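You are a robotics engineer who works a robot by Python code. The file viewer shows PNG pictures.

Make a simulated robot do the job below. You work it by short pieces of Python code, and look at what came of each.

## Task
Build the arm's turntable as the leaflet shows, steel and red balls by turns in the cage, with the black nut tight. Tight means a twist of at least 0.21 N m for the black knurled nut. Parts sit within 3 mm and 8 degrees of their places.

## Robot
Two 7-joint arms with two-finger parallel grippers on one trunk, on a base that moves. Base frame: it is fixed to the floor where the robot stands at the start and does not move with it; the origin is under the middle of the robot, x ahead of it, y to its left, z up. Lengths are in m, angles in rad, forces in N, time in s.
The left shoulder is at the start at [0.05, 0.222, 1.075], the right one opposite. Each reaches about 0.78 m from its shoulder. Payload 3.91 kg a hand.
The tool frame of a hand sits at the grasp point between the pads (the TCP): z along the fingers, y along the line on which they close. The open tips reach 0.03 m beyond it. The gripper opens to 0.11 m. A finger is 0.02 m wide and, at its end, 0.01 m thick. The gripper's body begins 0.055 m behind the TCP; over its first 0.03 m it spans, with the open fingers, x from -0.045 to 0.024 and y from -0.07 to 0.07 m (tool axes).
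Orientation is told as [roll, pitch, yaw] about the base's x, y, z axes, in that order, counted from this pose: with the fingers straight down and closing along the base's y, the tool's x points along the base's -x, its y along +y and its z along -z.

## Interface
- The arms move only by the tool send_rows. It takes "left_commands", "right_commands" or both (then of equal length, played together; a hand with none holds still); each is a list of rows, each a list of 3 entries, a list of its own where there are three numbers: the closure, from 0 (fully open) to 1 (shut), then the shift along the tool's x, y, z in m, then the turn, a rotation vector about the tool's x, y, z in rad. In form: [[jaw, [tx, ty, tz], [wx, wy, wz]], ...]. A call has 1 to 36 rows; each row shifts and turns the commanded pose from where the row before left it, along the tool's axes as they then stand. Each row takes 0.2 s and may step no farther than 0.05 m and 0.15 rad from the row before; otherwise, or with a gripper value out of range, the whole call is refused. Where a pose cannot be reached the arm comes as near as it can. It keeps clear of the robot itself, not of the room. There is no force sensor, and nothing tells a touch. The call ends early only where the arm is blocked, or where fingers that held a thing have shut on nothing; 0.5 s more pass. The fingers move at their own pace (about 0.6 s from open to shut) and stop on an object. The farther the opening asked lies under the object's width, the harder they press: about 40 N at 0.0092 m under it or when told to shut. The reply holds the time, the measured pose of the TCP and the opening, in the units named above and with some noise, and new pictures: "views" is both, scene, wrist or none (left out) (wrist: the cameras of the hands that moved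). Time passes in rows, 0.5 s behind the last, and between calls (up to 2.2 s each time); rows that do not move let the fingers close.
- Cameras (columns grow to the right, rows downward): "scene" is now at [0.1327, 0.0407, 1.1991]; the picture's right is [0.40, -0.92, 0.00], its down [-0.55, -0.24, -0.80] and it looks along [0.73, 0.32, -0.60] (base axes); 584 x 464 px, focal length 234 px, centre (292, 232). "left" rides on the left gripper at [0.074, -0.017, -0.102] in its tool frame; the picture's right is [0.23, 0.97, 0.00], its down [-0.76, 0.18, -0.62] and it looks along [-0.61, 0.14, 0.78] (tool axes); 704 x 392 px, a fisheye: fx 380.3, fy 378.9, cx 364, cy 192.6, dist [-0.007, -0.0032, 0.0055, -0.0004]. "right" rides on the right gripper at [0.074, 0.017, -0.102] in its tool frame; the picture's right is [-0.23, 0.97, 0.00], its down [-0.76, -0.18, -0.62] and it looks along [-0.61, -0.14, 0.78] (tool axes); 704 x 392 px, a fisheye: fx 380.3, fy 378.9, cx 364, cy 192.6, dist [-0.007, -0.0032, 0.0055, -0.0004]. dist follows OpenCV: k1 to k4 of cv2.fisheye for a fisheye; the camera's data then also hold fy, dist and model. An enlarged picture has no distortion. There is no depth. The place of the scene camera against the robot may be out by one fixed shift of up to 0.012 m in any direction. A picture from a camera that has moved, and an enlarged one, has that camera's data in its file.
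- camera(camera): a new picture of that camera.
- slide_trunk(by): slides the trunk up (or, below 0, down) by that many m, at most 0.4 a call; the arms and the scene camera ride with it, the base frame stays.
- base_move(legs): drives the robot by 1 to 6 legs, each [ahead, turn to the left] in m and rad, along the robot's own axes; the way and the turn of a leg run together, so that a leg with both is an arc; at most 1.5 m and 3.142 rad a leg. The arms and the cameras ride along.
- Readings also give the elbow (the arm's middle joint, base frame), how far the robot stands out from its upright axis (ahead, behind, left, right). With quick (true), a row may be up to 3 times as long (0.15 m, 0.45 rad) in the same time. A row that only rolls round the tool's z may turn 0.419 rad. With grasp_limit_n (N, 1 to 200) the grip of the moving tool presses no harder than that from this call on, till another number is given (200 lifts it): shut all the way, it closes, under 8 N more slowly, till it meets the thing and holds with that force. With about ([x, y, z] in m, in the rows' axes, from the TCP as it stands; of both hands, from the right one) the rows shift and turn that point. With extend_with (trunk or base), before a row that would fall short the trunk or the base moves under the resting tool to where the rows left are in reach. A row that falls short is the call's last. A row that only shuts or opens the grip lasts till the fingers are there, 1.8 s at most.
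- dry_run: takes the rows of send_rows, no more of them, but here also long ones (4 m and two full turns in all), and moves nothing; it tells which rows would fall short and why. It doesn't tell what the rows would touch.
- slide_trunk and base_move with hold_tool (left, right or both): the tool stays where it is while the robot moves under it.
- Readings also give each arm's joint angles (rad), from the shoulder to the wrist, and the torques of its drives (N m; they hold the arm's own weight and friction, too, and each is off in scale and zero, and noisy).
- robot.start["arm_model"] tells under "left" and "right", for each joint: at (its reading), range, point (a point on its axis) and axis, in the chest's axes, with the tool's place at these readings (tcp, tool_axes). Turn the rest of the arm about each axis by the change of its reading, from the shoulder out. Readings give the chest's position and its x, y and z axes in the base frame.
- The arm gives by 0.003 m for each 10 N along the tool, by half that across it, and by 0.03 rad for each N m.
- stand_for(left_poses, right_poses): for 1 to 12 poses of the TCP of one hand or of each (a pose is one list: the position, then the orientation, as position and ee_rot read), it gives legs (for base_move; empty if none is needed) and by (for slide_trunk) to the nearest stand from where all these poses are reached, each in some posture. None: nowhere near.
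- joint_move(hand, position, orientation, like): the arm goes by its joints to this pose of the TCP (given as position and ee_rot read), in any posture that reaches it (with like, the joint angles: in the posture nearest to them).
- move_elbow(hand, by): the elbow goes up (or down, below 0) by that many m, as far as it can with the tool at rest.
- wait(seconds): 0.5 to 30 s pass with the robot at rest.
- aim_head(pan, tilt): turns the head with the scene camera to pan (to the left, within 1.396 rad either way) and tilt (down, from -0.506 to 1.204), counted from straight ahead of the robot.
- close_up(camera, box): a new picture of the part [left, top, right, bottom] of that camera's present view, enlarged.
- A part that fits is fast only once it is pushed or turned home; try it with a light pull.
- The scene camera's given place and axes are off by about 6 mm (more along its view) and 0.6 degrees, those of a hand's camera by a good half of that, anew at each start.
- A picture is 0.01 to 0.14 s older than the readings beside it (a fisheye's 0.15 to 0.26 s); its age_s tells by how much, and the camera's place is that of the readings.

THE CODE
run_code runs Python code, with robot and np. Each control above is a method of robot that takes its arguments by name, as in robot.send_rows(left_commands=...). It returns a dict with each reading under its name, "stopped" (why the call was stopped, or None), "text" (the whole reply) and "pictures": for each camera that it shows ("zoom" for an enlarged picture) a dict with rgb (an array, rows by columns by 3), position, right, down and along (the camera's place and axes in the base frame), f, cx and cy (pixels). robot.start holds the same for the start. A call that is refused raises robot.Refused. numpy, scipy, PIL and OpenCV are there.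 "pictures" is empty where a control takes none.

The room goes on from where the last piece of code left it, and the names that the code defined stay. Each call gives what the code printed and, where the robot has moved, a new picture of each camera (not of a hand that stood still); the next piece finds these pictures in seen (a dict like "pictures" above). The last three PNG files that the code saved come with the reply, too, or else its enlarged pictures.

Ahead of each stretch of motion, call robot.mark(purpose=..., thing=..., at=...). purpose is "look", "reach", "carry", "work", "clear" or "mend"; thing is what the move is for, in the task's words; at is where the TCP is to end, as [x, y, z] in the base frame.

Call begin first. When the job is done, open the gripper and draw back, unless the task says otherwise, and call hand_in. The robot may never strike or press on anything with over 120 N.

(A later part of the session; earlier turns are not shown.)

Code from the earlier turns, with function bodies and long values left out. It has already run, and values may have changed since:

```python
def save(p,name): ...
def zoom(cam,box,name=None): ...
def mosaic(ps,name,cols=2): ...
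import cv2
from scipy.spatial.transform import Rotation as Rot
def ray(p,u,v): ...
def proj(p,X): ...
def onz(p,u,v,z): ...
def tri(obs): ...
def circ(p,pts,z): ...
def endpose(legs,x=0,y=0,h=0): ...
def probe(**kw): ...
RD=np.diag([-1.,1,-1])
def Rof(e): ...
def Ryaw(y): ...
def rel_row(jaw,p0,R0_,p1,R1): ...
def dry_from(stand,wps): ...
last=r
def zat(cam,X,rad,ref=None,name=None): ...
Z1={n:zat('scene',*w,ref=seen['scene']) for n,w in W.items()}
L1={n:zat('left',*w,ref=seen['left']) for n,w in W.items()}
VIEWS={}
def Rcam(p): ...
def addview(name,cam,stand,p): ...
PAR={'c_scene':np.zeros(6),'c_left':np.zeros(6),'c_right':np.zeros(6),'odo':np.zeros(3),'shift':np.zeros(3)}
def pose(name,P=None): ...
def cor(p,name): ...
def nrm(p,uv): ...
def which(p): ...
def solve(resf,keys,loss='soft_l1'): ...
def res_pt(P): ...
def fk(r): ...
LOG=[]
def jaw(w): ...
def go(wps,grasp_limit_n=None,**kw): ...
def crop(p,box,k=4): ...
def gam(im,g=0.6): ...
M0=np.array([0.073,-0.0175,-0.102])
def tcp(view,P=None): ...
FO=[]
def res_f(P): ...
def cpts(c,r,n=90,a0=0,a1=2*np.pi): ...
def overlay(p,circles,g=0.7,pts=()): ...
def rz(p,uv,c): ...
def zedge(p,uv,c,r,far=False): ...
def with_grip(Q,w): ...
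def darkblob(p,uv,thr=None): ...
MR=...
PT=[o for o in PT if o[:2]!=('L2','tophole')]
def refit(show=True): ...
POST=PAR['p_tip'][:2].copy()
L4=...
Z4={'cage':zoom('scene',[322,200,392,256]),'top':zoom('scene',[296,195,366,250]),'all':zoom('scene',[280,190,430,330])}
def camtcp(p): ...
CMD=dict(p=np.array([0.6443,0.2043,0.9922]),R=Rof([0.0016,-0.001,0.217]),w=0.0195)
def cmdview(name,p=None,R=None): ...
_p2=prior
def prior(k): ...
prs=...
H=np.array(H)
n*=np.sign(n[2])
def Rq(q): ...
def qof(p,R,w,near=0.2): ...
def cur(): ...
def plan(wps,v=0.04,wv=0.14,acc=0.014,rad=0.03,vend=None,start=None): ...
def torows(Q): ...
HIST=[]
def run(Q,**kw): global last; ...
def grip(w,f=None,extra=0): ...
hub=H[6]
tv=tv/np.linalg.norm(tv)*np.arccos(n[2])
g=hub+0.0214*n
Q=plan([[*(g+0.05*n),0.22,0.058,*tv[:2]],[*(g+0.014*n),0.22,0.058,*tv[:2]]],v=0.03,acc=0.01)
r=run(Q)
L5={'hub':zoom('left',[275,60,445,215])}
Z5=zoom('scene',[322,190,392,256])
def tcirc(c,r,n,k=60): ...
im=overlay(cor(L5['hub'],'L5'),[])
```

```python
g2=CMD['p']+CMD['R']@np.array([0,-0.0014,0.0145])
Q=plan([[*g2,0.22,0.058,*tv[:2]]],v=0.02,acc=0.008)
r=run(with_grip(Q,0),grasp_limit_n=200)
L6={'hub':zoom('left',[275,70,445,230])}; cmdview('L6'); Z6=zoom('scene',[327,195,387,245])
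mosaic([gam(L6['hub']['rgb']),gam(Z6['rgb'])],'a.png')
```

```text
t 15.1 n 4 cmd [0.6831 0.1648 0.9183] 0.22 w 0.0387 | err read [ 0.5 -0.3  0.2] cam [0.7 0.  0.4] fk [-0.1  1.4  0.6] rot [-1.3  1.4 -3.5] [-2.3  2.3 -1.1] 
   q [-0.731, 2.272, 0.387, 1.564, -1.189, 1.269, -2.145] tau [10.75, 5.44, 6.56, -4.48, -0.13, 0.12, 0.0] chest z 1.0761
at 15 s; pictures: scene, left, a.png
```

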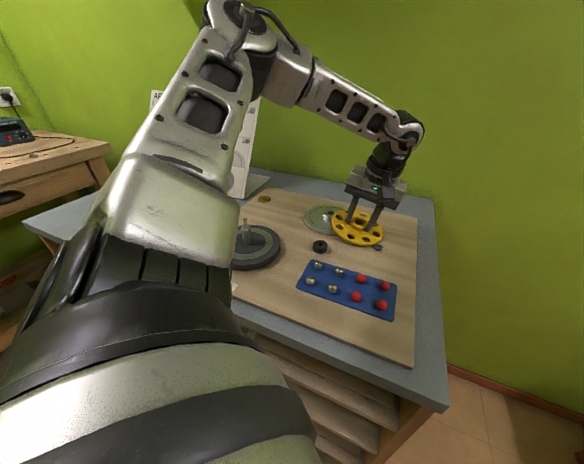

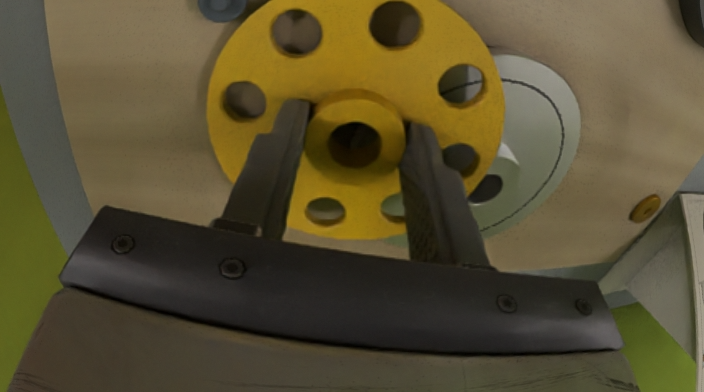

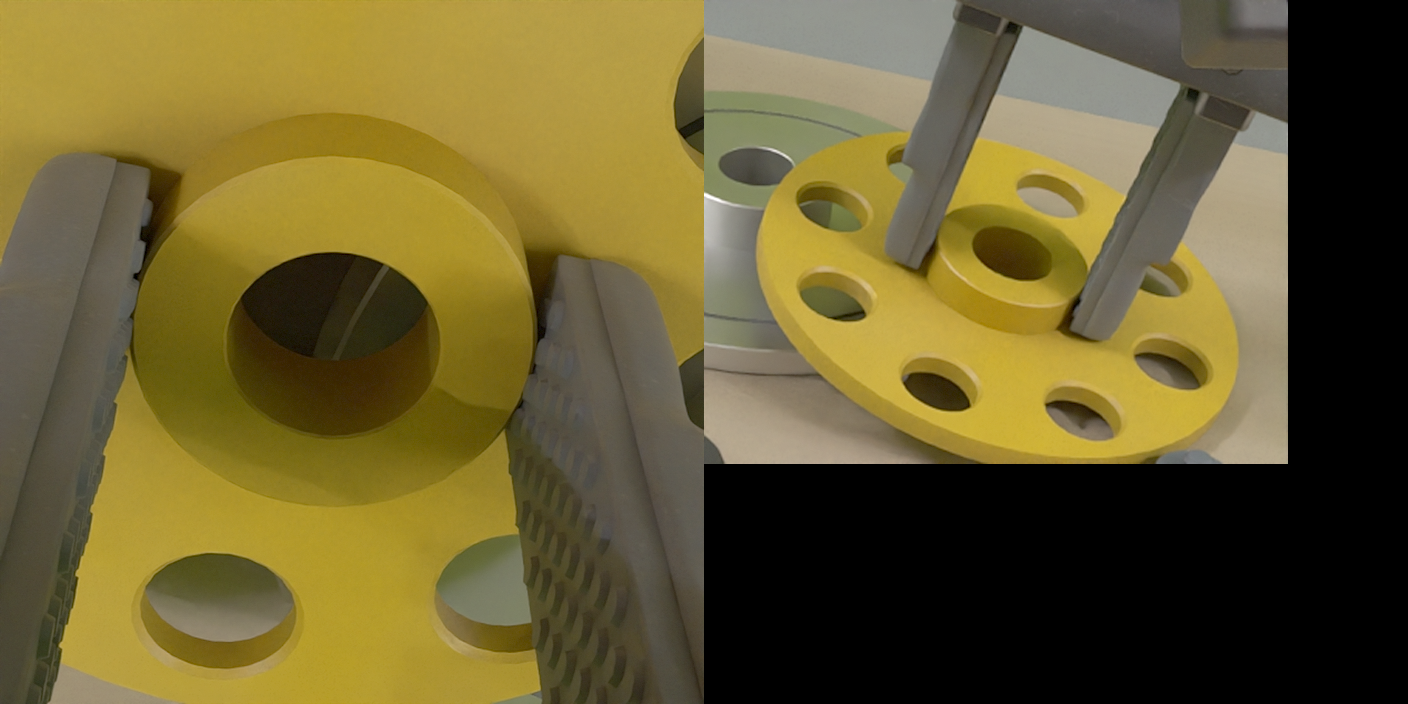

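```python
def resync(rot=True,pos=None):
    E=np.array(HIST)/1000
    if rot:
        w=(E[:,9:12].mean(0)+E[:,12:].mean(0))/2; CMD['R']=Rot.from_rotvec(w).as_matrix()@CMD['R']
    if pos is not None: CMD['p']=CMD['p']+pos
    HIST.clear()
resync(pos=np.array([0.0004,0.0007,0.0003]))
robot.mark(purpose='mend',thing='cage',at=[0.675,0.17,0.945])
r=run(plan([[0.6825,0.164,0.93,0.22,0,*(tv[:2]*0.7)],[0.678,0.168,0.945,0.22,0]],v=0.02,acc=0.006))
L7={'hub':zoom('left',[275,70,445,230])}; Z7=zoom('scene',[320,180,395,240])
mosaic([gam(L7['hub']['rgb']),gam(Z7['rgb'])],'a.png')
```

```text
t 16.5 n 5 cmd [0.678 0.168 0.945] 0.22 w 0.0387 | err read [ 0.6 -0.9  0.7] cam [ 1.  -1.8  0.9] fk [-0.4  0.1  1. ] rot [ 7.3 -0.4 -2. ] [ 4.7 -0.9 -2.8] 
   q [-0.634, 2.147, 0.419, 1.552, -1.1, 1.312, -2.253] tau [9.79, 7.07, 7.57, -4.24, 0.13, 0.11, 0.03] chest z 1.0761
at 17 s; pictures: scene, left, a.png
```

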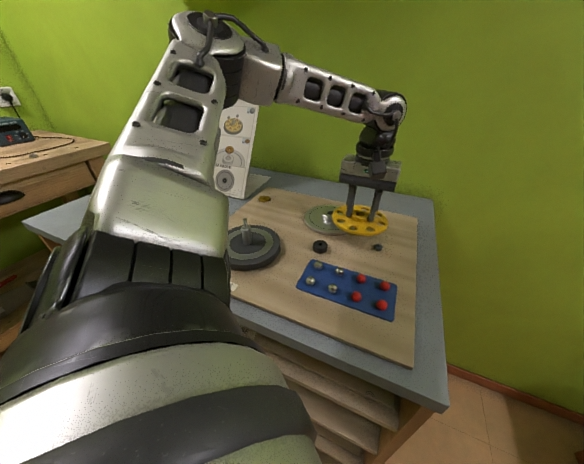

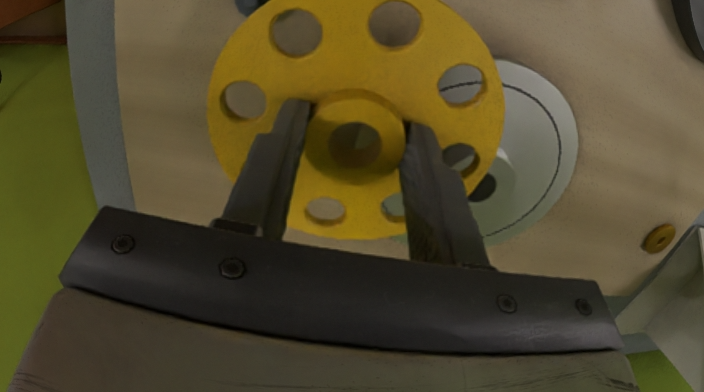

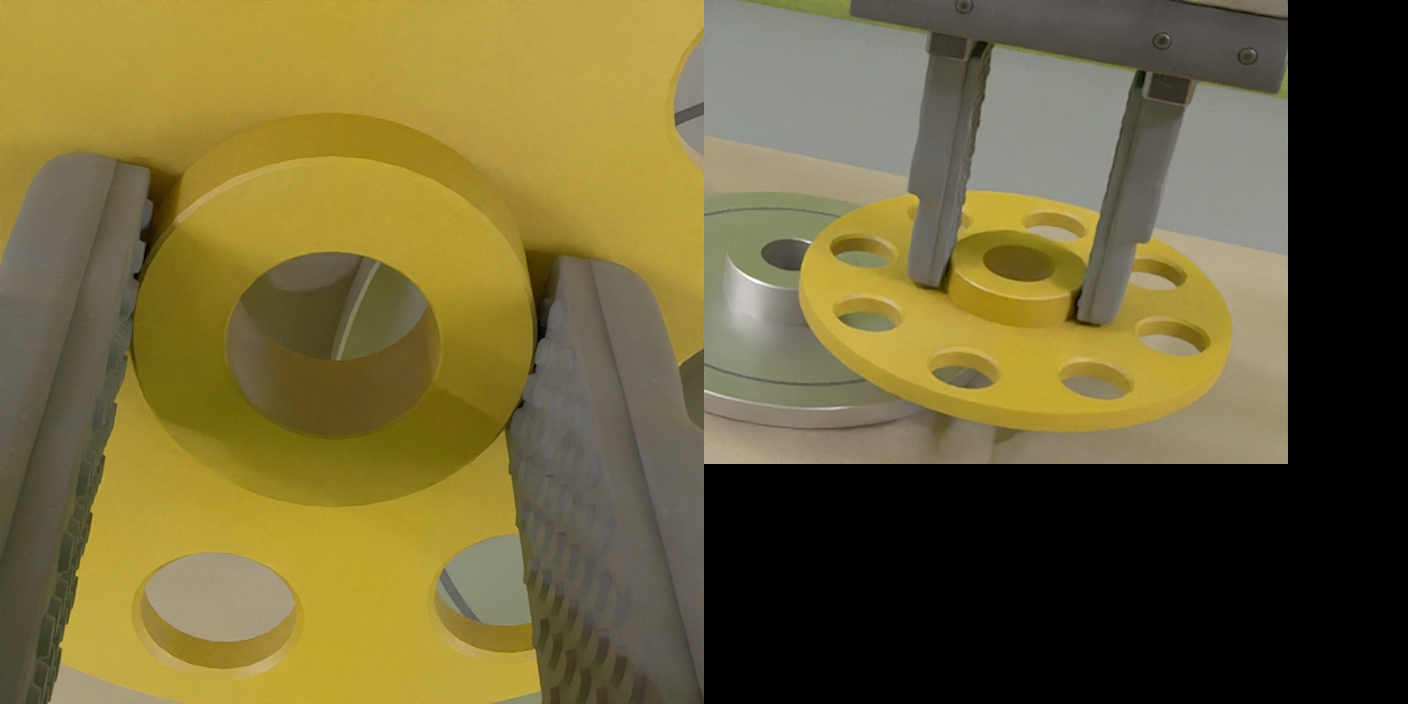

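```python
CMD['R']=Rot.from_rotvec([0.002,-0.0007,-0.001]).as_matrix()@CMD['R']; HIST.clear()
robot.mark(purpose='carry',thing='cage',at=[*POST,0.924])
Q=plan([[0.58,0.25,1.005,0.22,0],[*POST,1.01,0.22,0],[*POST,0.971,0.22,0]],rad=0.025,v=0.03,acc=0.008,vend=0.005)
r=run(Q)
L8={'hub':zoom('left',[275,70,445,230])}; cmdview('L8')
p=cor(L8['hub'],'L8'); t,R=tcp('L8')
mosaic([overlay(p,[(t+R@[0,0,0.0214],0.0104),(PAR['p_tip'],0.003)]),zat('scene',[*POST,0.92],0.08,ref=seen['scene'])],'a.png')
```

```text
t 20.2 n 15 cmd [0.4793 0.3331 0.971 ] 0.22 w 0.0387 | err read [-1.  -1.1  0.8] cam [-1.7 -2.  -1.1] fk [-1.1 -1.2 -0.7] rot [-0.7  2.9  7. ] [-2.8  1.2  6.3] 
   q [0.881, 2.33, -0.958, 2.159, -1.148, 1.384, -2.529] tau [-0.5, 5.36, 6.92, -3.49, 0.01, -0.04, 0.05] chest z 1.0749
at 20 s; pictures: scene, left, a.png
```

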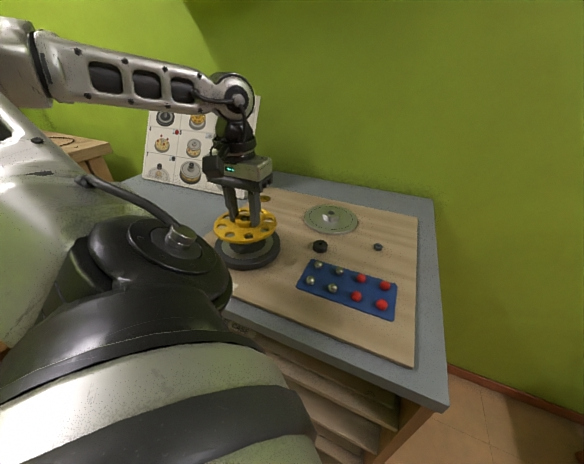

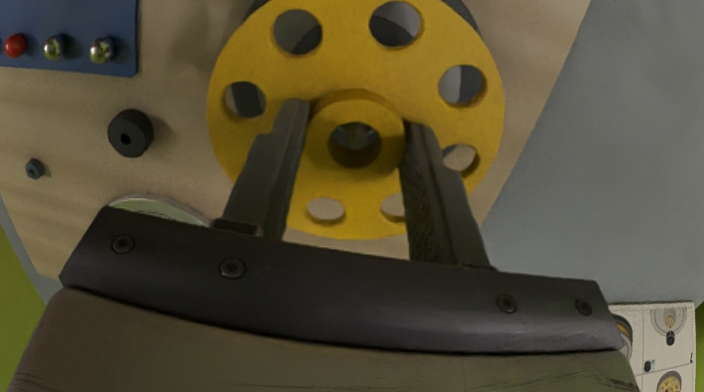

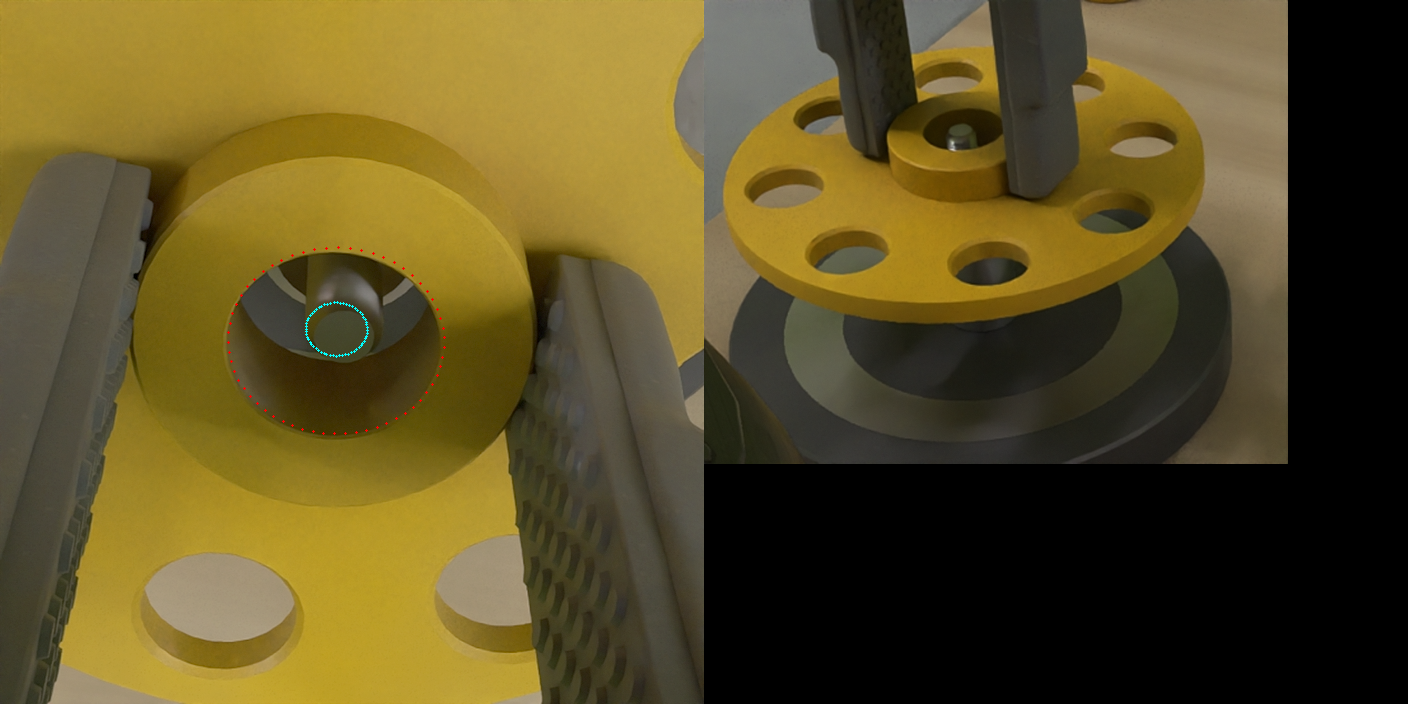

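```python
Z8=zat('scene',[*POST,0.92],0.08,ref=seen['scene']); addview('S8','scene',1,Z8)
a=tri([(cor(L8['hub'],'L8'),333,346),(cor(Z8,'S8'),259,129.5)]); b=tri([(cor(L8['hub'],'L8'),343,335),(cor(Z8,'S8'),256.5,132)]); print(a,b,b[0]-a[0])
p=cor(L8['hub'],'L8'); hc=circ(p,[(226,345),(333,252),(440,345),(333,436)],0.971-0.0212); print(hc, onz(p,343,335,0.947))
d=onz(p,343,335,0.947)[:2]-hc[0]; print(d)
```

```text
(array([0.4805, 0.3333, 0.9478]), [np.float64(4.071311994003249e-05), np.float64(4.0713119940138965e-05)]) (array([0.4796, 0.3338, 0.9471]), [np.float64(0.00023004265341785576), np.float64(0.00023004265341784952)]) [-0.0009  0.0004 -0.0007]
(array([0.4797, 0.333 ]), np.float64(0.010300839035369025), np.float64(1.1135120652922669e-06)) [0.4795 0.3339 0.947 ]
[-0.0002  0.0009]
at 20 s; pictures: 125_zoom.png
```

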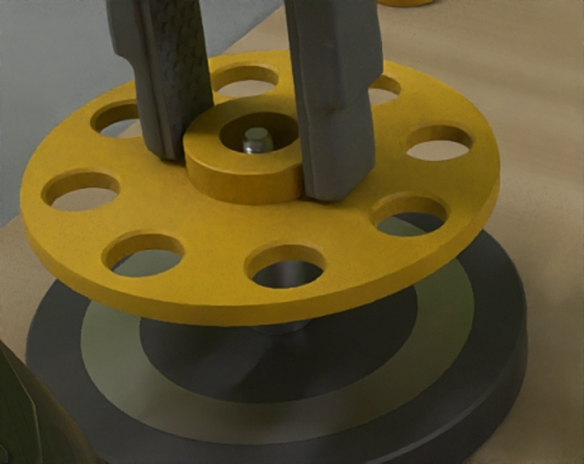

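```python
PC=POST+[-0.0004,0.0008]
r=run(plan([[*PC,0.967,0.22,0],[*PC,0.9248,0.22,0]],v=0.01,acc=0.004,rad=0.002))
Z9=zat('scene',[*POST,0.91],0.08,ref=seen['scene']); addview('S9','scene',1,Z9)
mosaic([zoom('left',[275,70,445,230]),overlay(cor(Z9,'S9'),[([*POST,0.8865],0.063),([*POST,0.902],0.02)])],'a.png')
```

```text
t 22.2 n 8 cmd [0.4789 0.3339 0.9248] 0.22 w 0.0387 | err read [-0.8 -0.6  2.3] cam [0.6 0.  2.5] fk [-0.7 -1.   0.5] rot [ 0.8  1.2 10. ] [ 1.5 -0.4  6.7] 
   q [0.867, 2.292, -1.094, 2.196, -1.253, 1.251, -2.496] tau [-0.11, 5.58, 5.87, -2.2, 0.06, -0.31, -0.05] chest z 1.075
at 22 s; pictures: scene, left, a.png
```

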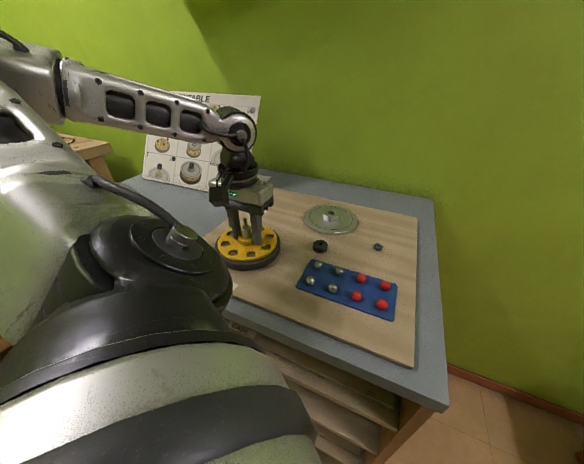

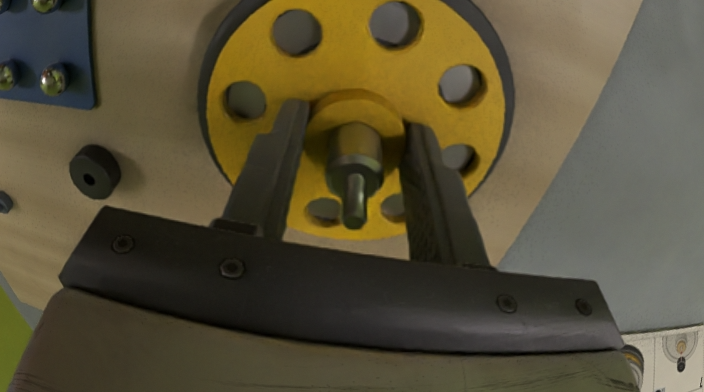

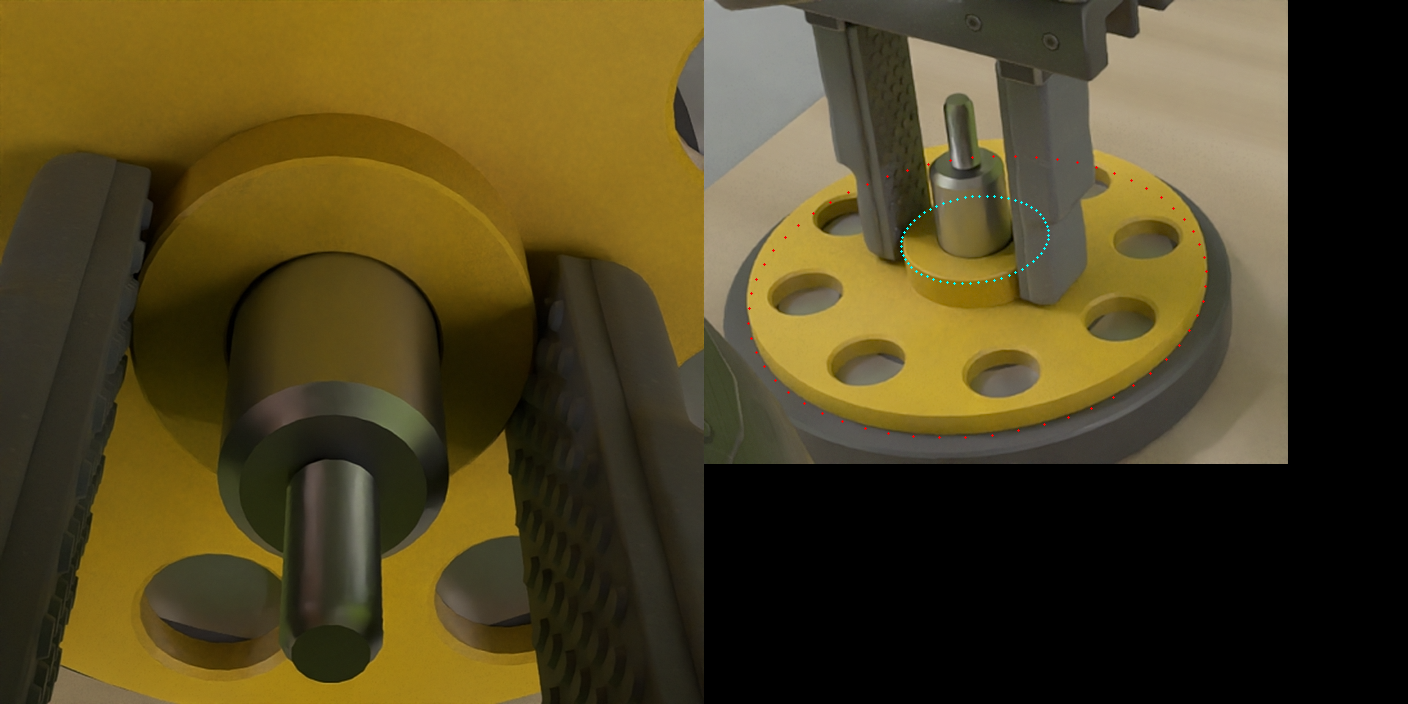

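```python
B={k:PAR['p_'+k].copy() for k in ('n1','n2','n3','n4','f1','f2','f3','f4')}
Y=0.22
robot.mark(purpose='clear',thing='cage',at=[*PC,0.99])
grip(0.054)
b=B['f1']; robot.mark(purpose='reach',thing='steel ball',at=[b[0],b[1],0.9043])
r=run(plan([[*PC,1.0,Y,0.054],[b[0],b[1]+0.03,0.985,Y,0.032],[b[0],b[1],0.95,Y,0.032],[b[0],b[1],0.925,Y,0.032]],rad=0.02,vend=0.008))
LA={'b':zoom('left',[290,50,420,170]),'w':zoom('left',[60,0,440,200])}; cmdview('LA')
ZA={'b':zat('scene',b+[0,0,0.012],0.04,ref=seen['scene']),'c':zat('scene',[*POST,0.895],0.075,ref=seen['scene'])}; addview('SA','scene',1,ZA['b'])
mosaic([overlay(cor(LA['b'],'LA'),[],pts=[b]),overlay(cor(LA['w'],'LA'),[],pts=list(B.values())),overlay(cor(ZA['b'],'SA'),[],pts=[b]),ZA['c']],'a.png')
```

```text
t 22.8 n 1 cmd [0.4789 0.3339 0.9248] 0.22 w 0.0539 | err read [ 0.5 -1.1  0.6] cam [-0.6 -0.8 -0.1] fk [-0.5 -0.6 -0.4] rot [ 2.2 -0.5  1. ] [ 3.9 -1.1  0.4] 
   q [0.869, 2.292, -1.098, 2.197, -1.257, 1.248, -2.503] tau [-0.02, 5.13, 6.55, -2.96, 0.18, 0.06, -0.03] chest z 1.0749
t 25.3 n 11 cmd [0.5184 0.1779 0.925 ] 0.22 w 0.032 | err read [-1.1 -1.6  1.4] cam [-0.6 -0.7  0.8] fk [-0.7 -0.9  1.2] rot [ 0.4 -2.   3. ] [ 0.5 -0.7 -0.7] 
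   q [0.236, 1.892, -0.25, 2.264, -1.33, 1.372, -1.874] tau [4.64, 7.41, 6.2, -1.72, 0.09, -0.1, -0.02] chest z 1.0771
at 25 s; pictures: scene, left, a.png
```

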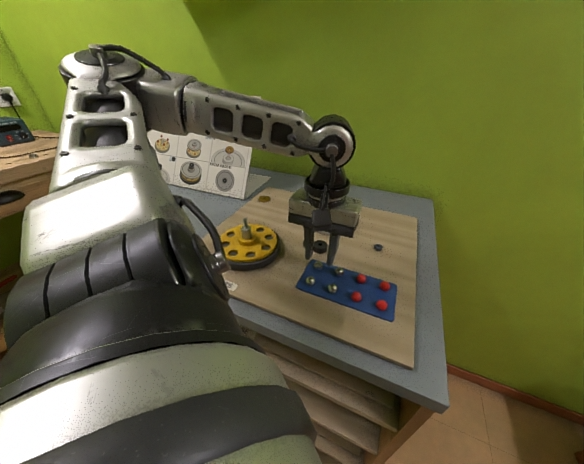

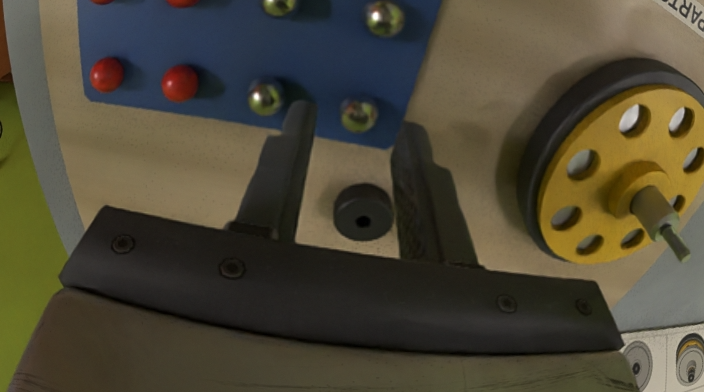

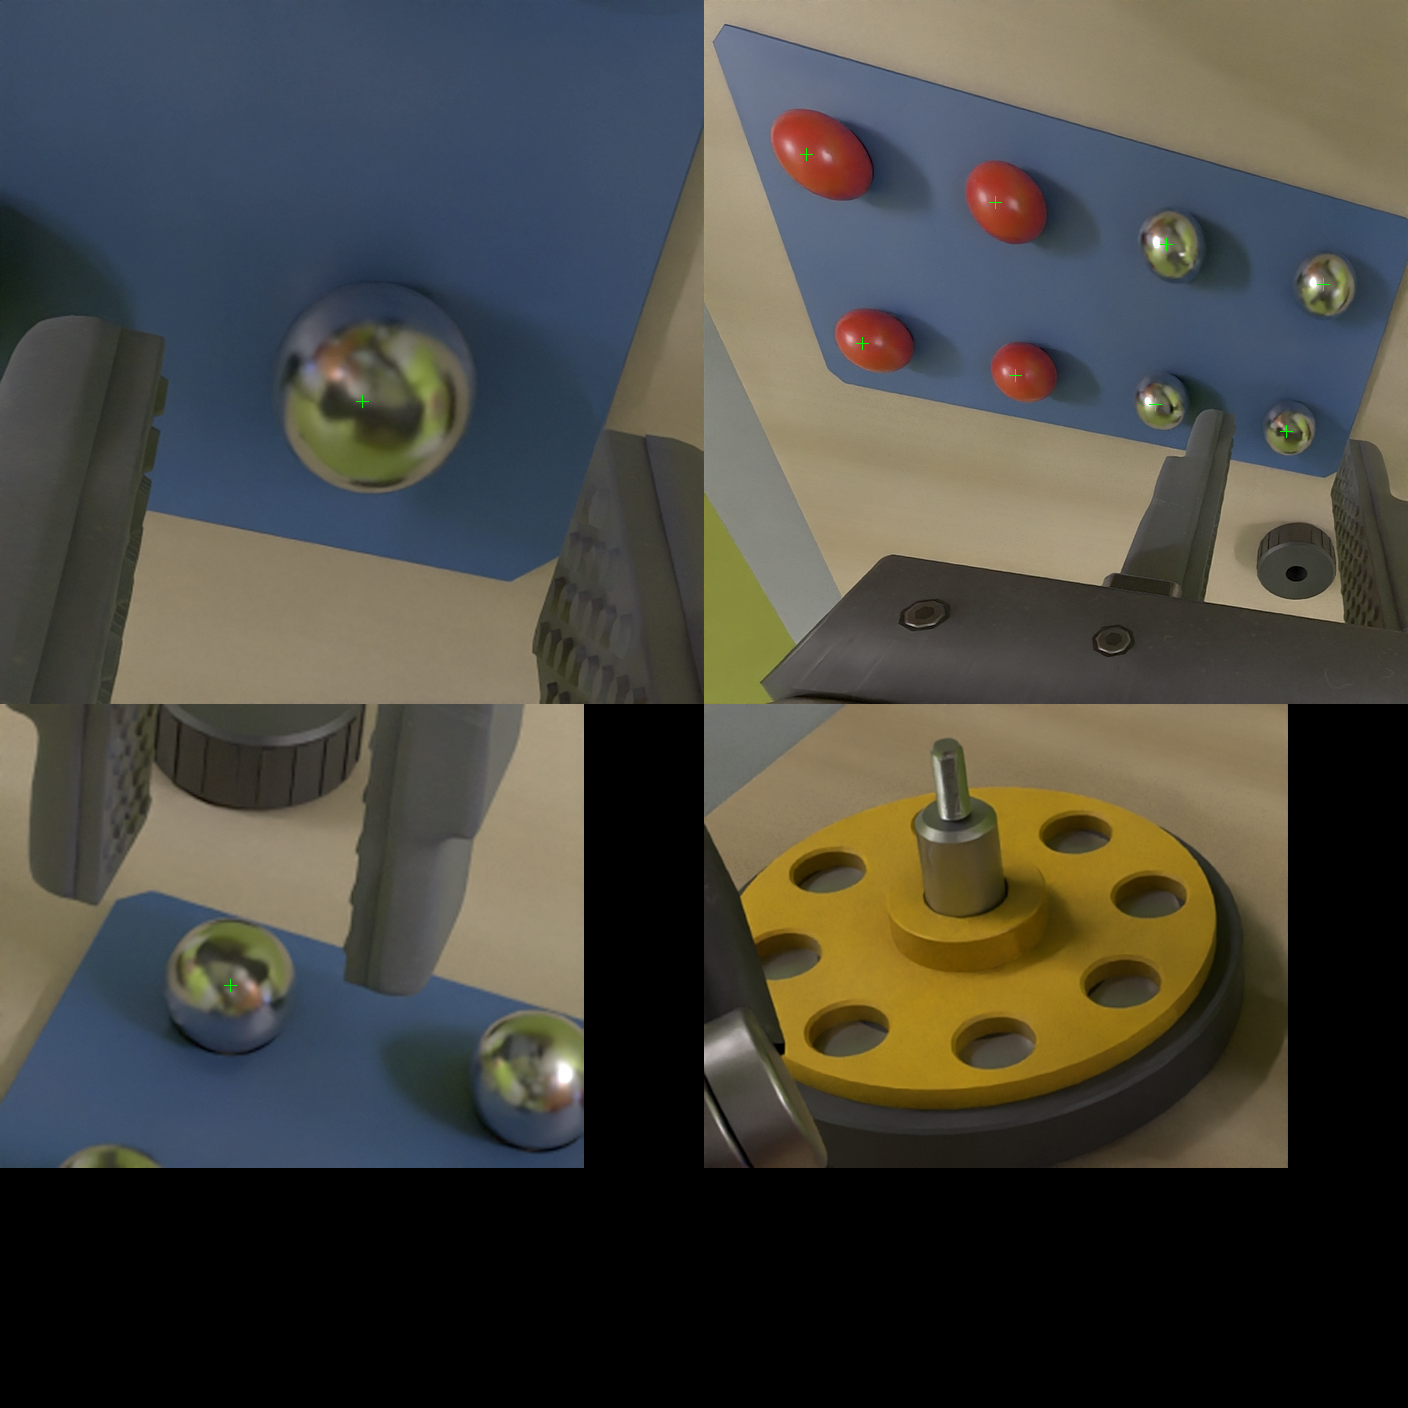

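```python
_p3=prior
def prior(k):
    if k.startswith('v_L') and k[3:] not in ('0','1','2','3'): return np.array([.001,.001,.001,.003,.003,.003])
    return _p3(k)
def redball(p,X):
    a=p['rgb'].astype(float); m=((a[...,0]>1.5*a[...,2]+5)&(a[...,0]>1.8*a[...,1])).astype(np.uint8)
    u,v=proj(p,X)[0]; cs=cv2.findContours(m,cv2.RETR_EXTERNAL,cv2.CHAIN_APPROX_NONE)[0]
    c=[c for c in cs if cv2.pointPolygonTest(c,(float(u),float(v)),False)>0][0][:,0]
    D=nrm(p,c); s=np.linalg.lstsq(D,np.ones(len(D)),rcond=None)[0]; return s/np.linalg.norm(s),np.arccos(1/np.linalg.norm(s))
for k in ('n3','n4','f3','f4'):
    p=cor(LA['w'],'LA'); d,a=redball(p,B[k]); PT.append(('LA',k,d)); print(np.sin(a)*np.linalg.norm(B[k]-p['position']))
PT+=[('LA','f1',nrm(LA['b'],[375,387])[0]),('LA','n1',nrm(LA['w'],[622.5,284])[0]),('LA','nut',nrm(LA['w'],[592,573])[0]),('SA','f1',nrm(ZA['b'],[230.5,282])[0]),('SA','tip',nrm(ZA['c'],[242,43])[0])]
PT+=[('L4','plug',nrm(L4['cage'],[79,112])[0]),('L4','washer',nrm(L4['washer'],[338,357])[0]),('L8','tip',nrm(L8['hub'],[343,335])[0])]
for uv,sx,sy,se in (((122,328),1,-1,1),((643,436),1,1,1)): FO.append(('LA','LA',0.032,sx,sy,se,nrm(LA['b'],uv)[0]))
for uv,sx,sy,se in (((76,197),1,1,1),((366,282),1,-1,1)): FO.append(('SA','LA',0.032,sx,sy,se,nrm(ZA['b'],uv)[0]))
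refit()
for v in ('L8','LA'): print(v,tcp(v)[0])
def yellow(p):
    a=cv2.GaussianBlur(p['rgb'],(0,0),1).astype(float); return ((a[...,2]<0.35*a[...,0])&(a[...,1]>0.55*a[...,0])&(a[...,1]<0.92*a[...,0])&(a[...,0]>50))
p=cor(ZA['c'],'SA')
for z in (0.892,0.893):
    P=np.array([onz(p,u-704,v-704,z) for u,v in [(828,869),(1075,832),(1149,894),(1122,981),(994,1040),(847,1028)]]); c=circ(p,[(u-704,v-704) for u,v in [(828,869),(1075,832),(1149,894),(1122,981),(994,1040),(847,1028)]],z)
    print(c,np.degrees(np.arctan2(*(P[:,:2]-c[0]).T[::-1]))%45)
print(zedge(p,(260,386),PAR['p_tip'],0.0625),zedge(p,(262,404),PAR['p_tip'],0.0625))
```

```text
0.008489379331852757
0.008544643052726562
0.00845035845186216
0.00846268716073442
0.41381134036598133 0.9431861812090782
c_scene [ 0.0027 -0.0013  0.001  -0.0097  0.0071 -0.0061] [1.6 2.9 2.4 2.3 1.8 1.7]
c_left [ 0.0032  0.0001 -0.0017  0.0008  0.002   0.0026] [0.3 0.5 0.7 1.6 1.7 1.5]
c_right [-0.0011  0.0027 -0.0018  0.0015 -0.0043  0.0053] [1.2 1.4 1.4 2.5 2.4 2.1]
odo [-0.0003  0.0008 -0.0012] [0.9 1.  1.1]
shift [0.0017 0.001  0.0013] [1.6 1.6 3.5]
v_L0 [-0.      0.0001 -0.0001  0.0003  0.0005  0.0001] [0.4 0.4 0.4 1.  1.  0.9]
v_L1 [ 0.0001  0.0001 -0.0003 -0.0002  0.0002  0.0004] [0.4 0.4 0.4 0.9 0.9 0.9]
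p_tip [0.4787 0.3333 0.9476] [0.6 0.7 1.1]
p_n1 [0.4736 0.1684 0.8796] [0.5 0.5 1. ]
p_n2 [0.4828 0.1272 0.8796] [0.6 0.5 1. ]
p_n3 [0.4923 0.0865 0.8795] [0.6 0.4 1. ]
p_n4 [0.5014 0.0456 0.8795] [0.6 0.5 1. ]
p_f1 [0.5176 0.1779 0.8796] [0.6 0.5 1. ]
p_f2 [0.527  0.1369 0.8796] [0.6 0.4 1. ]
p_f3 [0.536  0.0962 0.8796] [0.6 0.4 1. ]
p_f4 [0.5452 0.0552 0.8796] [0.6 0.4 1. ]
p_nut [0.5725 0.2068 0.884 ] [0.7 0.5 1. ]
p_washer [0.6709 0.4602 0.874 ] [1.2 1.3 1.4]
p_plug [0.6513 0.1052 0.8827] [0.8 0.4 1. ]
p_tophole [0.6916 0.2471 0.891 ] [0.5 0.5 0.8]
p_cagehole [0.7609 0.1161 0.8855] [0.5 0.4 0.8]
v_L2 [-0.0001  0.0001  0.0004  0.0004  0.0001 -0.0001] [0.3 0.3 0.4 0.9 1.  0.9]
mount [-0. -0. -0.] [0.2 0.2 0.2]
fing [0.0002 0.0005 0.0002] [0.1 0.1 0.5]
v_L3 [ 0.0001 -0.0001 -0.0002 -0.0003 -0.0001 -0.0001] [0.3 0.4 0.4 1.  1.  1. ]
v_L4 [ 0.      0.0004 -0.0002  0.0009  0.     -0.0004] [0.7 0.7 0.6 2.1 2.6 1.9]
v_L5 [ 0.  0.  0. -0.  0.  0.] [1. 1. 1. 3. 3. 3.]
v_L6 [-0. -0.  0. -0.  0. -0.] [1. 1. 1. 3. 3. 3.]
v_L8 [-0.0002 -0.0004 -0.0002 -0.0005  0.0003 -0.0002] [0.7 0.7 0.9 2.9 2.8 3. ]
v_LA [-0.0008 -0.0008  0.0028 -0.0007 -0.0048  0.0012] [0.5 0.5 0.7 2.1 3.1 1.4]
L8 [0.4791 0.3327 0.9707]
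LA [0.518  0.1771 0.9281]
(array([0.4808, 0.3355]), np.float64(0.047202651792400366), np.float64(0.00013403354685858525)) [7.4461 7.7176 7.9007 8.029  7.7238 7.5491]
(array([0.48  , 0.3345]), np.float64(0.04705185314137669), np.float64(0.00013360534892285994)) [7.4461 7.7176 7.9007 8.029  7.7238 7.5491]
0.894 0.8884
at 25 s; pictures: none, as the robot has not moved
```

```python
p2=zoom('left',[290,50,420,170]); z2=zat('scene',b+[0,0,0.012],0.04,ref=seen['scene'])
print(LA['b']['age_s'],p2['age_s'],camtcp(p2)[0],camtcp(LA['b'])[0],ZA['b']['age_s'],z2['age_s'],z2['position'],ZA['b']['position'])
print(res_f(PAR).reshape(-1,3).round(1))
mosaic([LA['b'],p2,ZA['b'],z2],'a.png')
```

```text
0.235 0.235 [0.5178 0.1771 0.9258] [0.5178 0.1771 0.9258] 0.028 0.028 [0.2113 0.0225 1.2029] [0.2113 0.0225 1.2029]
[[ 1.6 -0.2  0.3]
 [-1.   0.   0.2]
 [ 1.6 -0.6  0.2]
 [-0.1 -0.5 -0.1]
 [-1.3 -0.5  0.2]
 [-0.7 -0.   0.2]
 [ 0.8  0.8 -0.3]
 [ 0.5 -0.2 -0.2]
 [-0.7  0.3 -0. ]
 [ 0.2  0.7  0.1]
 [-0.2 -0.9 -0.2]
 [ 1.1  0.1 -0.1]
 [-0.5 -3.5  0.4]
 [ 3.  -1.  -0.3]]
at 25 s; pictures: a.png
```

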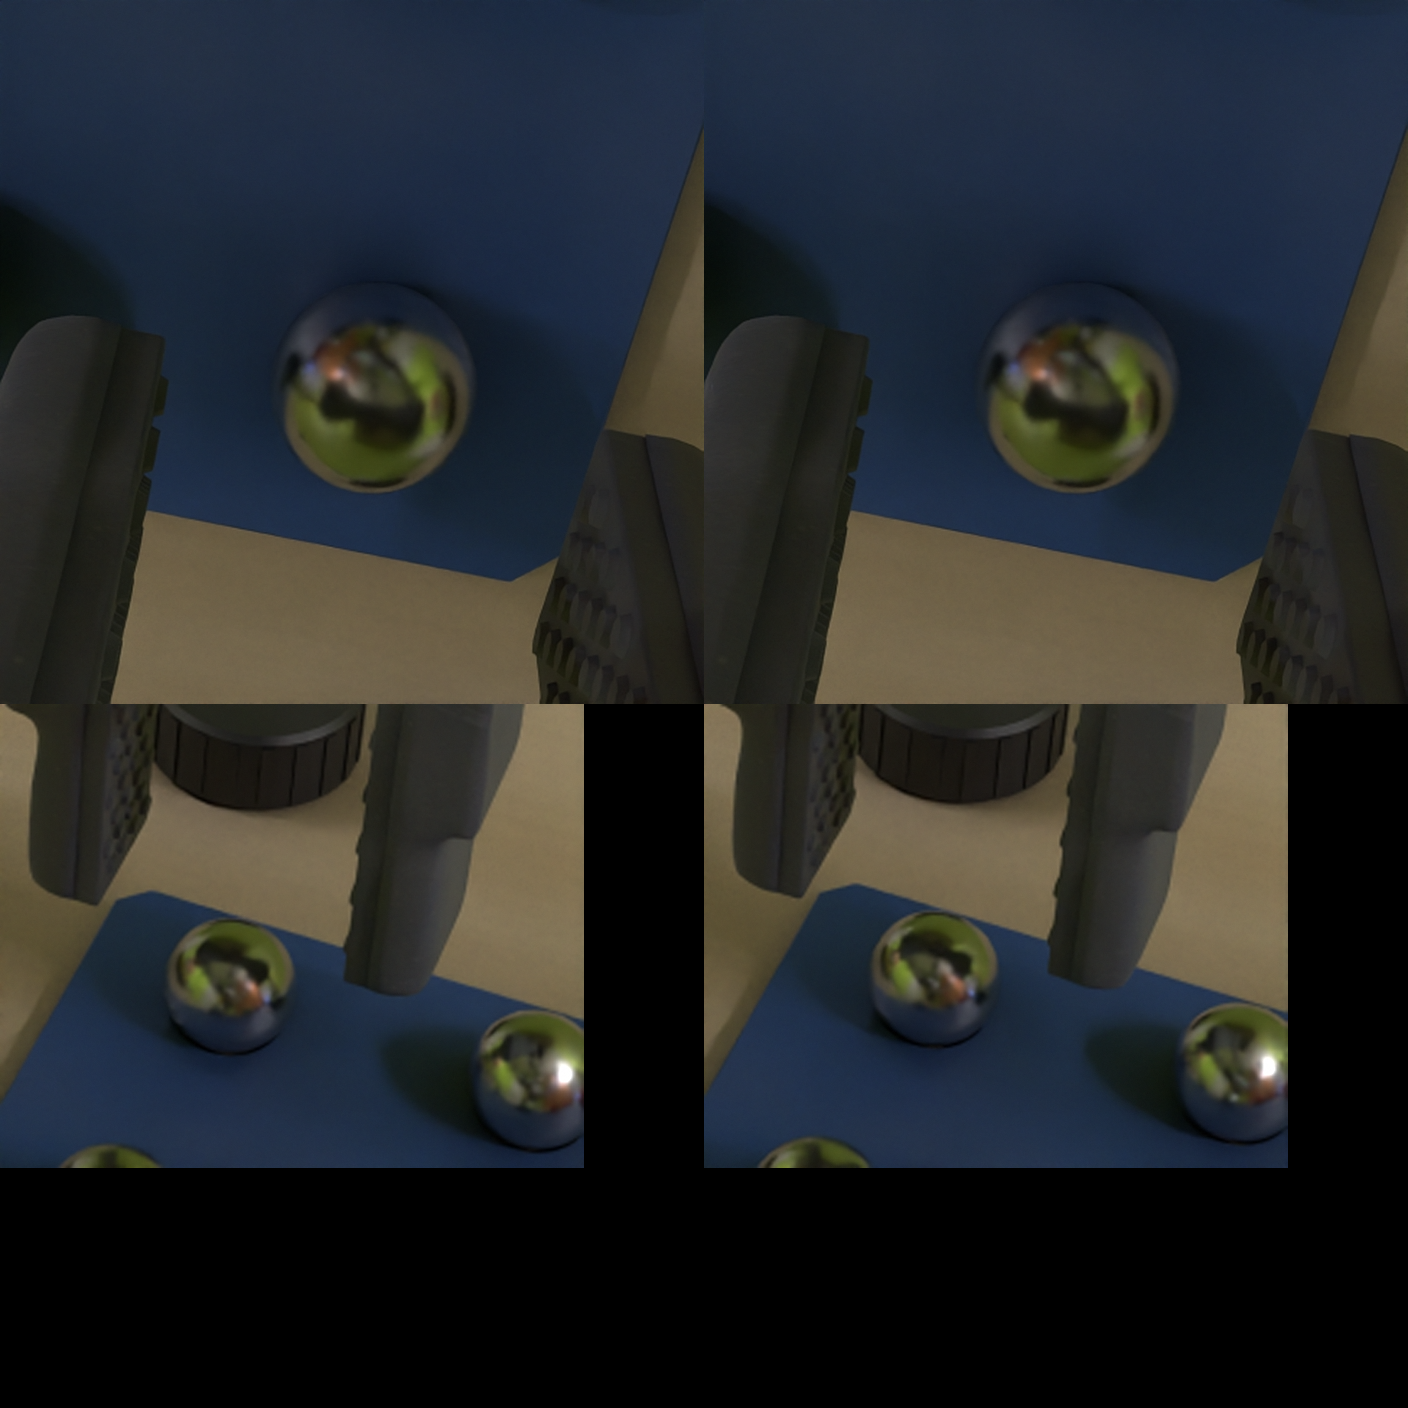

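```python
cmdview('LAr'); cmdview('L2r',[0.7545,0.114,0.96],Ryaw(0.22))
FO=[(o[0],{'LA':'LAr','L2':'L2r'}[o[1]] if o[0][0]=='S' else o[1])+o[2:] for o in FO]
_p4=prior
def prior(k):
    if k in ('v_LA','v_L2','v_L8'): return np.array([.0012,.0012,.003,.003,.003,.003])
    if k=='v_L4': return np.array([.002,.002,.001,.003,.003,.003])
    if k=='v_L2r': return np.array([.0005,.0005,.0005,.001,.001,.001])
    return _p4(k)
refit()
for v in ('L2','L2r','L8','LA','LAr'): print(v,tcp(v)[0])
p=cor(ZA['c'],'SA')
for z in (0.893,0.894):
    uv=[(u-704,v-704) for u,v in [(828,869),(1075,832),(1149,894),(1122,981),(994,1040),(847,1028)]]
    P=np.array([onz(p,u,v,z) for u,v in uv]); c=circ(p,uv,z)
    print(c,np.degrees(np.arctan2(*(P[:,:2]-c[0]).T[::-1]))%45)
print(zedge(p,(260,386),PAR['p_tip'],0.0625),zedge(p,(262,404),PAR['p_tip'],0.0625))
print('tray corner',tri([(cor(L1['balls'],'L1'),(1418*1.0932-1408),(1118*1.0932-704)),(cor(Z1['balls'],'S1'),521,193)]))
```

```text
0.34558414181666386 0.4472493981665461
c_scene [ 0.0024 -0.0003  0.0014 -0.0071  0.0073 -0.0059] [1.6 2.8 2.4 2.3 1.9 1.7]
c_left [ 0.0029 -0.0004  0.0006 -0.0003  0.0034  0.0034] [0.3 0.5 0.8 1.6 1.7 1.6]
c_right [-0.001   0.0022 -0.0001  0.0005 -0.0036  0.006 ] [1.2 1.4 1.4 2.4 2.4 2.2]
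odo [-0.0004  0.0004 -0.0011] [0.9 1.  1.1]
shift [ 0.0025  0.001  -0.0002] [1.6 1.6 3.4]
v_L0 [-0.      0.0001 -0.     -0.      0.0001  0.0001] [0.4 0.4 0.4 0.9 0.9 0.9]
v_L1 [-0.      0.0001 -0.0001 -0.      0.0002  0.0002] [0.4 0.4 0.4 0.9 0.9 0.9]
p_tip [0.48   0.3335 0.9459] [0.7 0.8 1.1]
p_n1 [0.4749 0.1687 0.8778] [0.6 0.5 1.1]
p_n2 [0.4841 0.1274 0.8778] [0.6 0.5 1.1]
p_n3 [0.4936 0.0866 0.8778] [0.6 0.5 1.1]
p_n4 [0.5027 0.0457 0.8778] [0.6 0.5 1.1]
p_f1 [0.5191 0.1781 0.8778] [0.6 0.5 1.1]
p_f2 [0.5284 0.137  0.8778] [0.7 0.5 1.1]
p_f3 [0.5374 0.0963 0.8778] [0.7 0.4 1.1]
p_f4 [0.5465 0.0553 0.8778] [0.7 0.5 1.1]
p_nut [0.5739 0.207  0.8825] [0.8 0.5 1.1]
p_washer [0.6722 0.4603 0.873 ] [1.3 1.4 1.4]
p_plug [0.6527 0.1053 0.8812] [0.9 0.5 1.1]
p_tophole [0.6926 0.2471 0.8901] [0.6 0.6 0.8]
p_cagehole [0.7619 0.116  0.8844] [1.  0.5 1.1]
v_L2 [-0.0002 -0.0005  0.0016  0.      0.0004 -0.0007] [0.7 0.7 0.8 2.8 2.8 2.6]
mount [-0.  0. -0.] [0.2 0.2 0.2]
fing [0.0001 0.0001 0.    ] [0.1 0.1 0.5]
v_L3 [ 0.0001  0.0001  0.0001  0.0001 -0.0001 -0.0001] [0.4 0.4 0.4 1.  1.  1. ]
v_L4 [ 0.0002 -0.0001  0.0004  0.0007 -0.0004 -0.0004] [0.9 0.9 0.7 2.4 2.8 2. ]
v_L5 [-0. -0. -0.  0. -0. -0.] [1. 1. 1. 3. 3. 3.]
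v_L6 [-0.  0.  0. -0.  0.  0.] [1. 1. 1. 3. 3. 3.]
v_L8 [ 0.0001 -0.0005 -0.0003 -0.0004 -0.0001 -0.0002] [1.  0.8 1.9 2.9 2.9 3. ]
v_LA [-0.0002 -0.0015  0.0039  0.0013 -0.0014  0.0012] [0.5 0.6 0.7 2.2 2.6 1.4]
v_LAr [ 0.0003 -0.0003 -0.0001 -0.0011 -0.0005  0.0002] [0.8 0.7 0.8 2.9 2.8 2.9]
v_L2r [-0.0002  0.0001 -0.0002 -0.      0.0001  0.0001] [0.5 0.4 0.4 1.  1.  1. ]
L2 [0.7543 0.1134 0.9615]
L2r [0.7543 0.1141 0.9597]
L8 [0.4794 0.3325 0.9707]
LA [0.5183 0.1766 0.929 ]
LAr [0.5187 0.1774 0.9249]
(array([0.4793, 0.3327]), np.float64(0.04684479477664897), np.float64(9.963836821266032e-05)) [7.3235 7.792  7.93   7.9569 7.7205 7.6491]
(array([0.4784, 0.3317]), np.float64(0.04669324963940168), np.float64(9.931603335649195e-05)) [7.3235 7.792  7.93   7.9569 7.7205 7.6491]
0.8917 0.8861
tray corner (array([0.57  , 0.0423, 0.8716]), [np.float64(4.166953902678502e-05), np.float64(4.166953902682338e-05)])
at 25 s; pictures: none, as the robot has not moved
```

```python
B={k:PAR['p_'+k].copy() for k in B}; POST=PAR['p_tip'][:2].copy()
CMD['p']=CMD['p']+[-0.0002,-0.0007,0]; HIST.clear()
PHI=7.73
def pocket(k): a=np.radians(PHI+45*k); return POST+0.047*np.array([np.cos(a),np.sin(a)])
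def settle(Q,n=1): return np.vstack([Q]+[Q[-1]]*n)
def segd(a,b,c):
    a,b,c=[np.array(x[:2]) for x in (a,b,c)]; t=np.clip((c-a)@(b-a)/((b-a)@(b-a)),0,1); return np.linalg.norm(a+t*(b-a)-c)
ZG,ZP=0.9036,0.9233
def scn(X,rad):
    p=zat('scene',X,rad); VIEWS['S_']=dict(cam='scene',stand=1,pos=np.array(p['position']),R=Rcam(p)); PAR['v_S_']=np.zeros(6); return cor(p,'S_')
def lft(box):
    p=zoom('left',box); cmdview('L_'); return cor(p,'L_')
def carry_ball(k,thing,zend=ZP):
    h=pocket(k); a=CMD['p'].copy(); zt=0.995 if segd(a,h,POST)<0.042 else 0.965
    robot.mark(purpose='carry',thing=thing,at=[*h,ZP])
    return run(settle(plan([[a[0],a[1],0.955,Y,0],[*(a[:2]*0.5+h*0.5),zt,Y,0],[*h,zt,Y,0],[*h,zend,Y,0]],v=0.035,acc=0.011,rad=0.02,vend=0.006)))
b=B['f1']; robot.mark(purpose='reach',thing='steel ball',at=[b[0],b[1],ZG])
r=run(with_grip(plan([[b[0],b[1],ZG,Y,0.032]],v=0.02,acc=0.007),0))
g1=[zoom('left',[300,70,420,190]),scn(b+[0,0,0.005],0.035)]
assert 0.013<r['left_grip_width']<0.018
r=carry_ball(0,'steel ball',0.928)
h=pocket(0)
g2=[lft([300,70,420,190]),scn([*h,0.897],0.035)]
mosaic([gam(g['rgb']) for g in g1]+[overlay(g,[([*h,0.8917],0.0103)],pts=[[*h,0.928-0.0258]]) for g in g2],'a.png')
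```

```text
t 26.9 n 5 cmd [0.5191 0.1781 0.9036] 0.22 w 0.0159 | err read [-0.3 -0.4 -0.6] cam [ 0.6 -1.6 -1.8] fk [-0.9 -0.8  0.7] rot [ 0.4 -2.   1. ] [-1.3 -2.2 -0.2] 
   q [0.202, 1.864, -0.288, 2.271, -1.398, 1.33, -1.861] tau [4.41, 7.43, 6.72, -1.65, 0.09, 0.03, 0.01] chest z 1.0771
t 29.7 n 13 cmd [0.5265 0.3398 0.928 ] 0.22 w 0.0158 | err read [-0.2  0.3 -1.4] cam [-0.6 -1.2 -0.8] fk [0.1 0.3 0.6] rot [ 0.4 -2.   1. ] [-0.7 -0.8 -1.3] 
   q [0.717, 2.176, -0.97, 2.018, -1.222, 1.251, -2.538] tau [1.41, 6.89, 6.91, -3.2, 0.12, -0.01, 0.0] chest z 1.0771
at 30 s; pictures: scene, left, a.png
```

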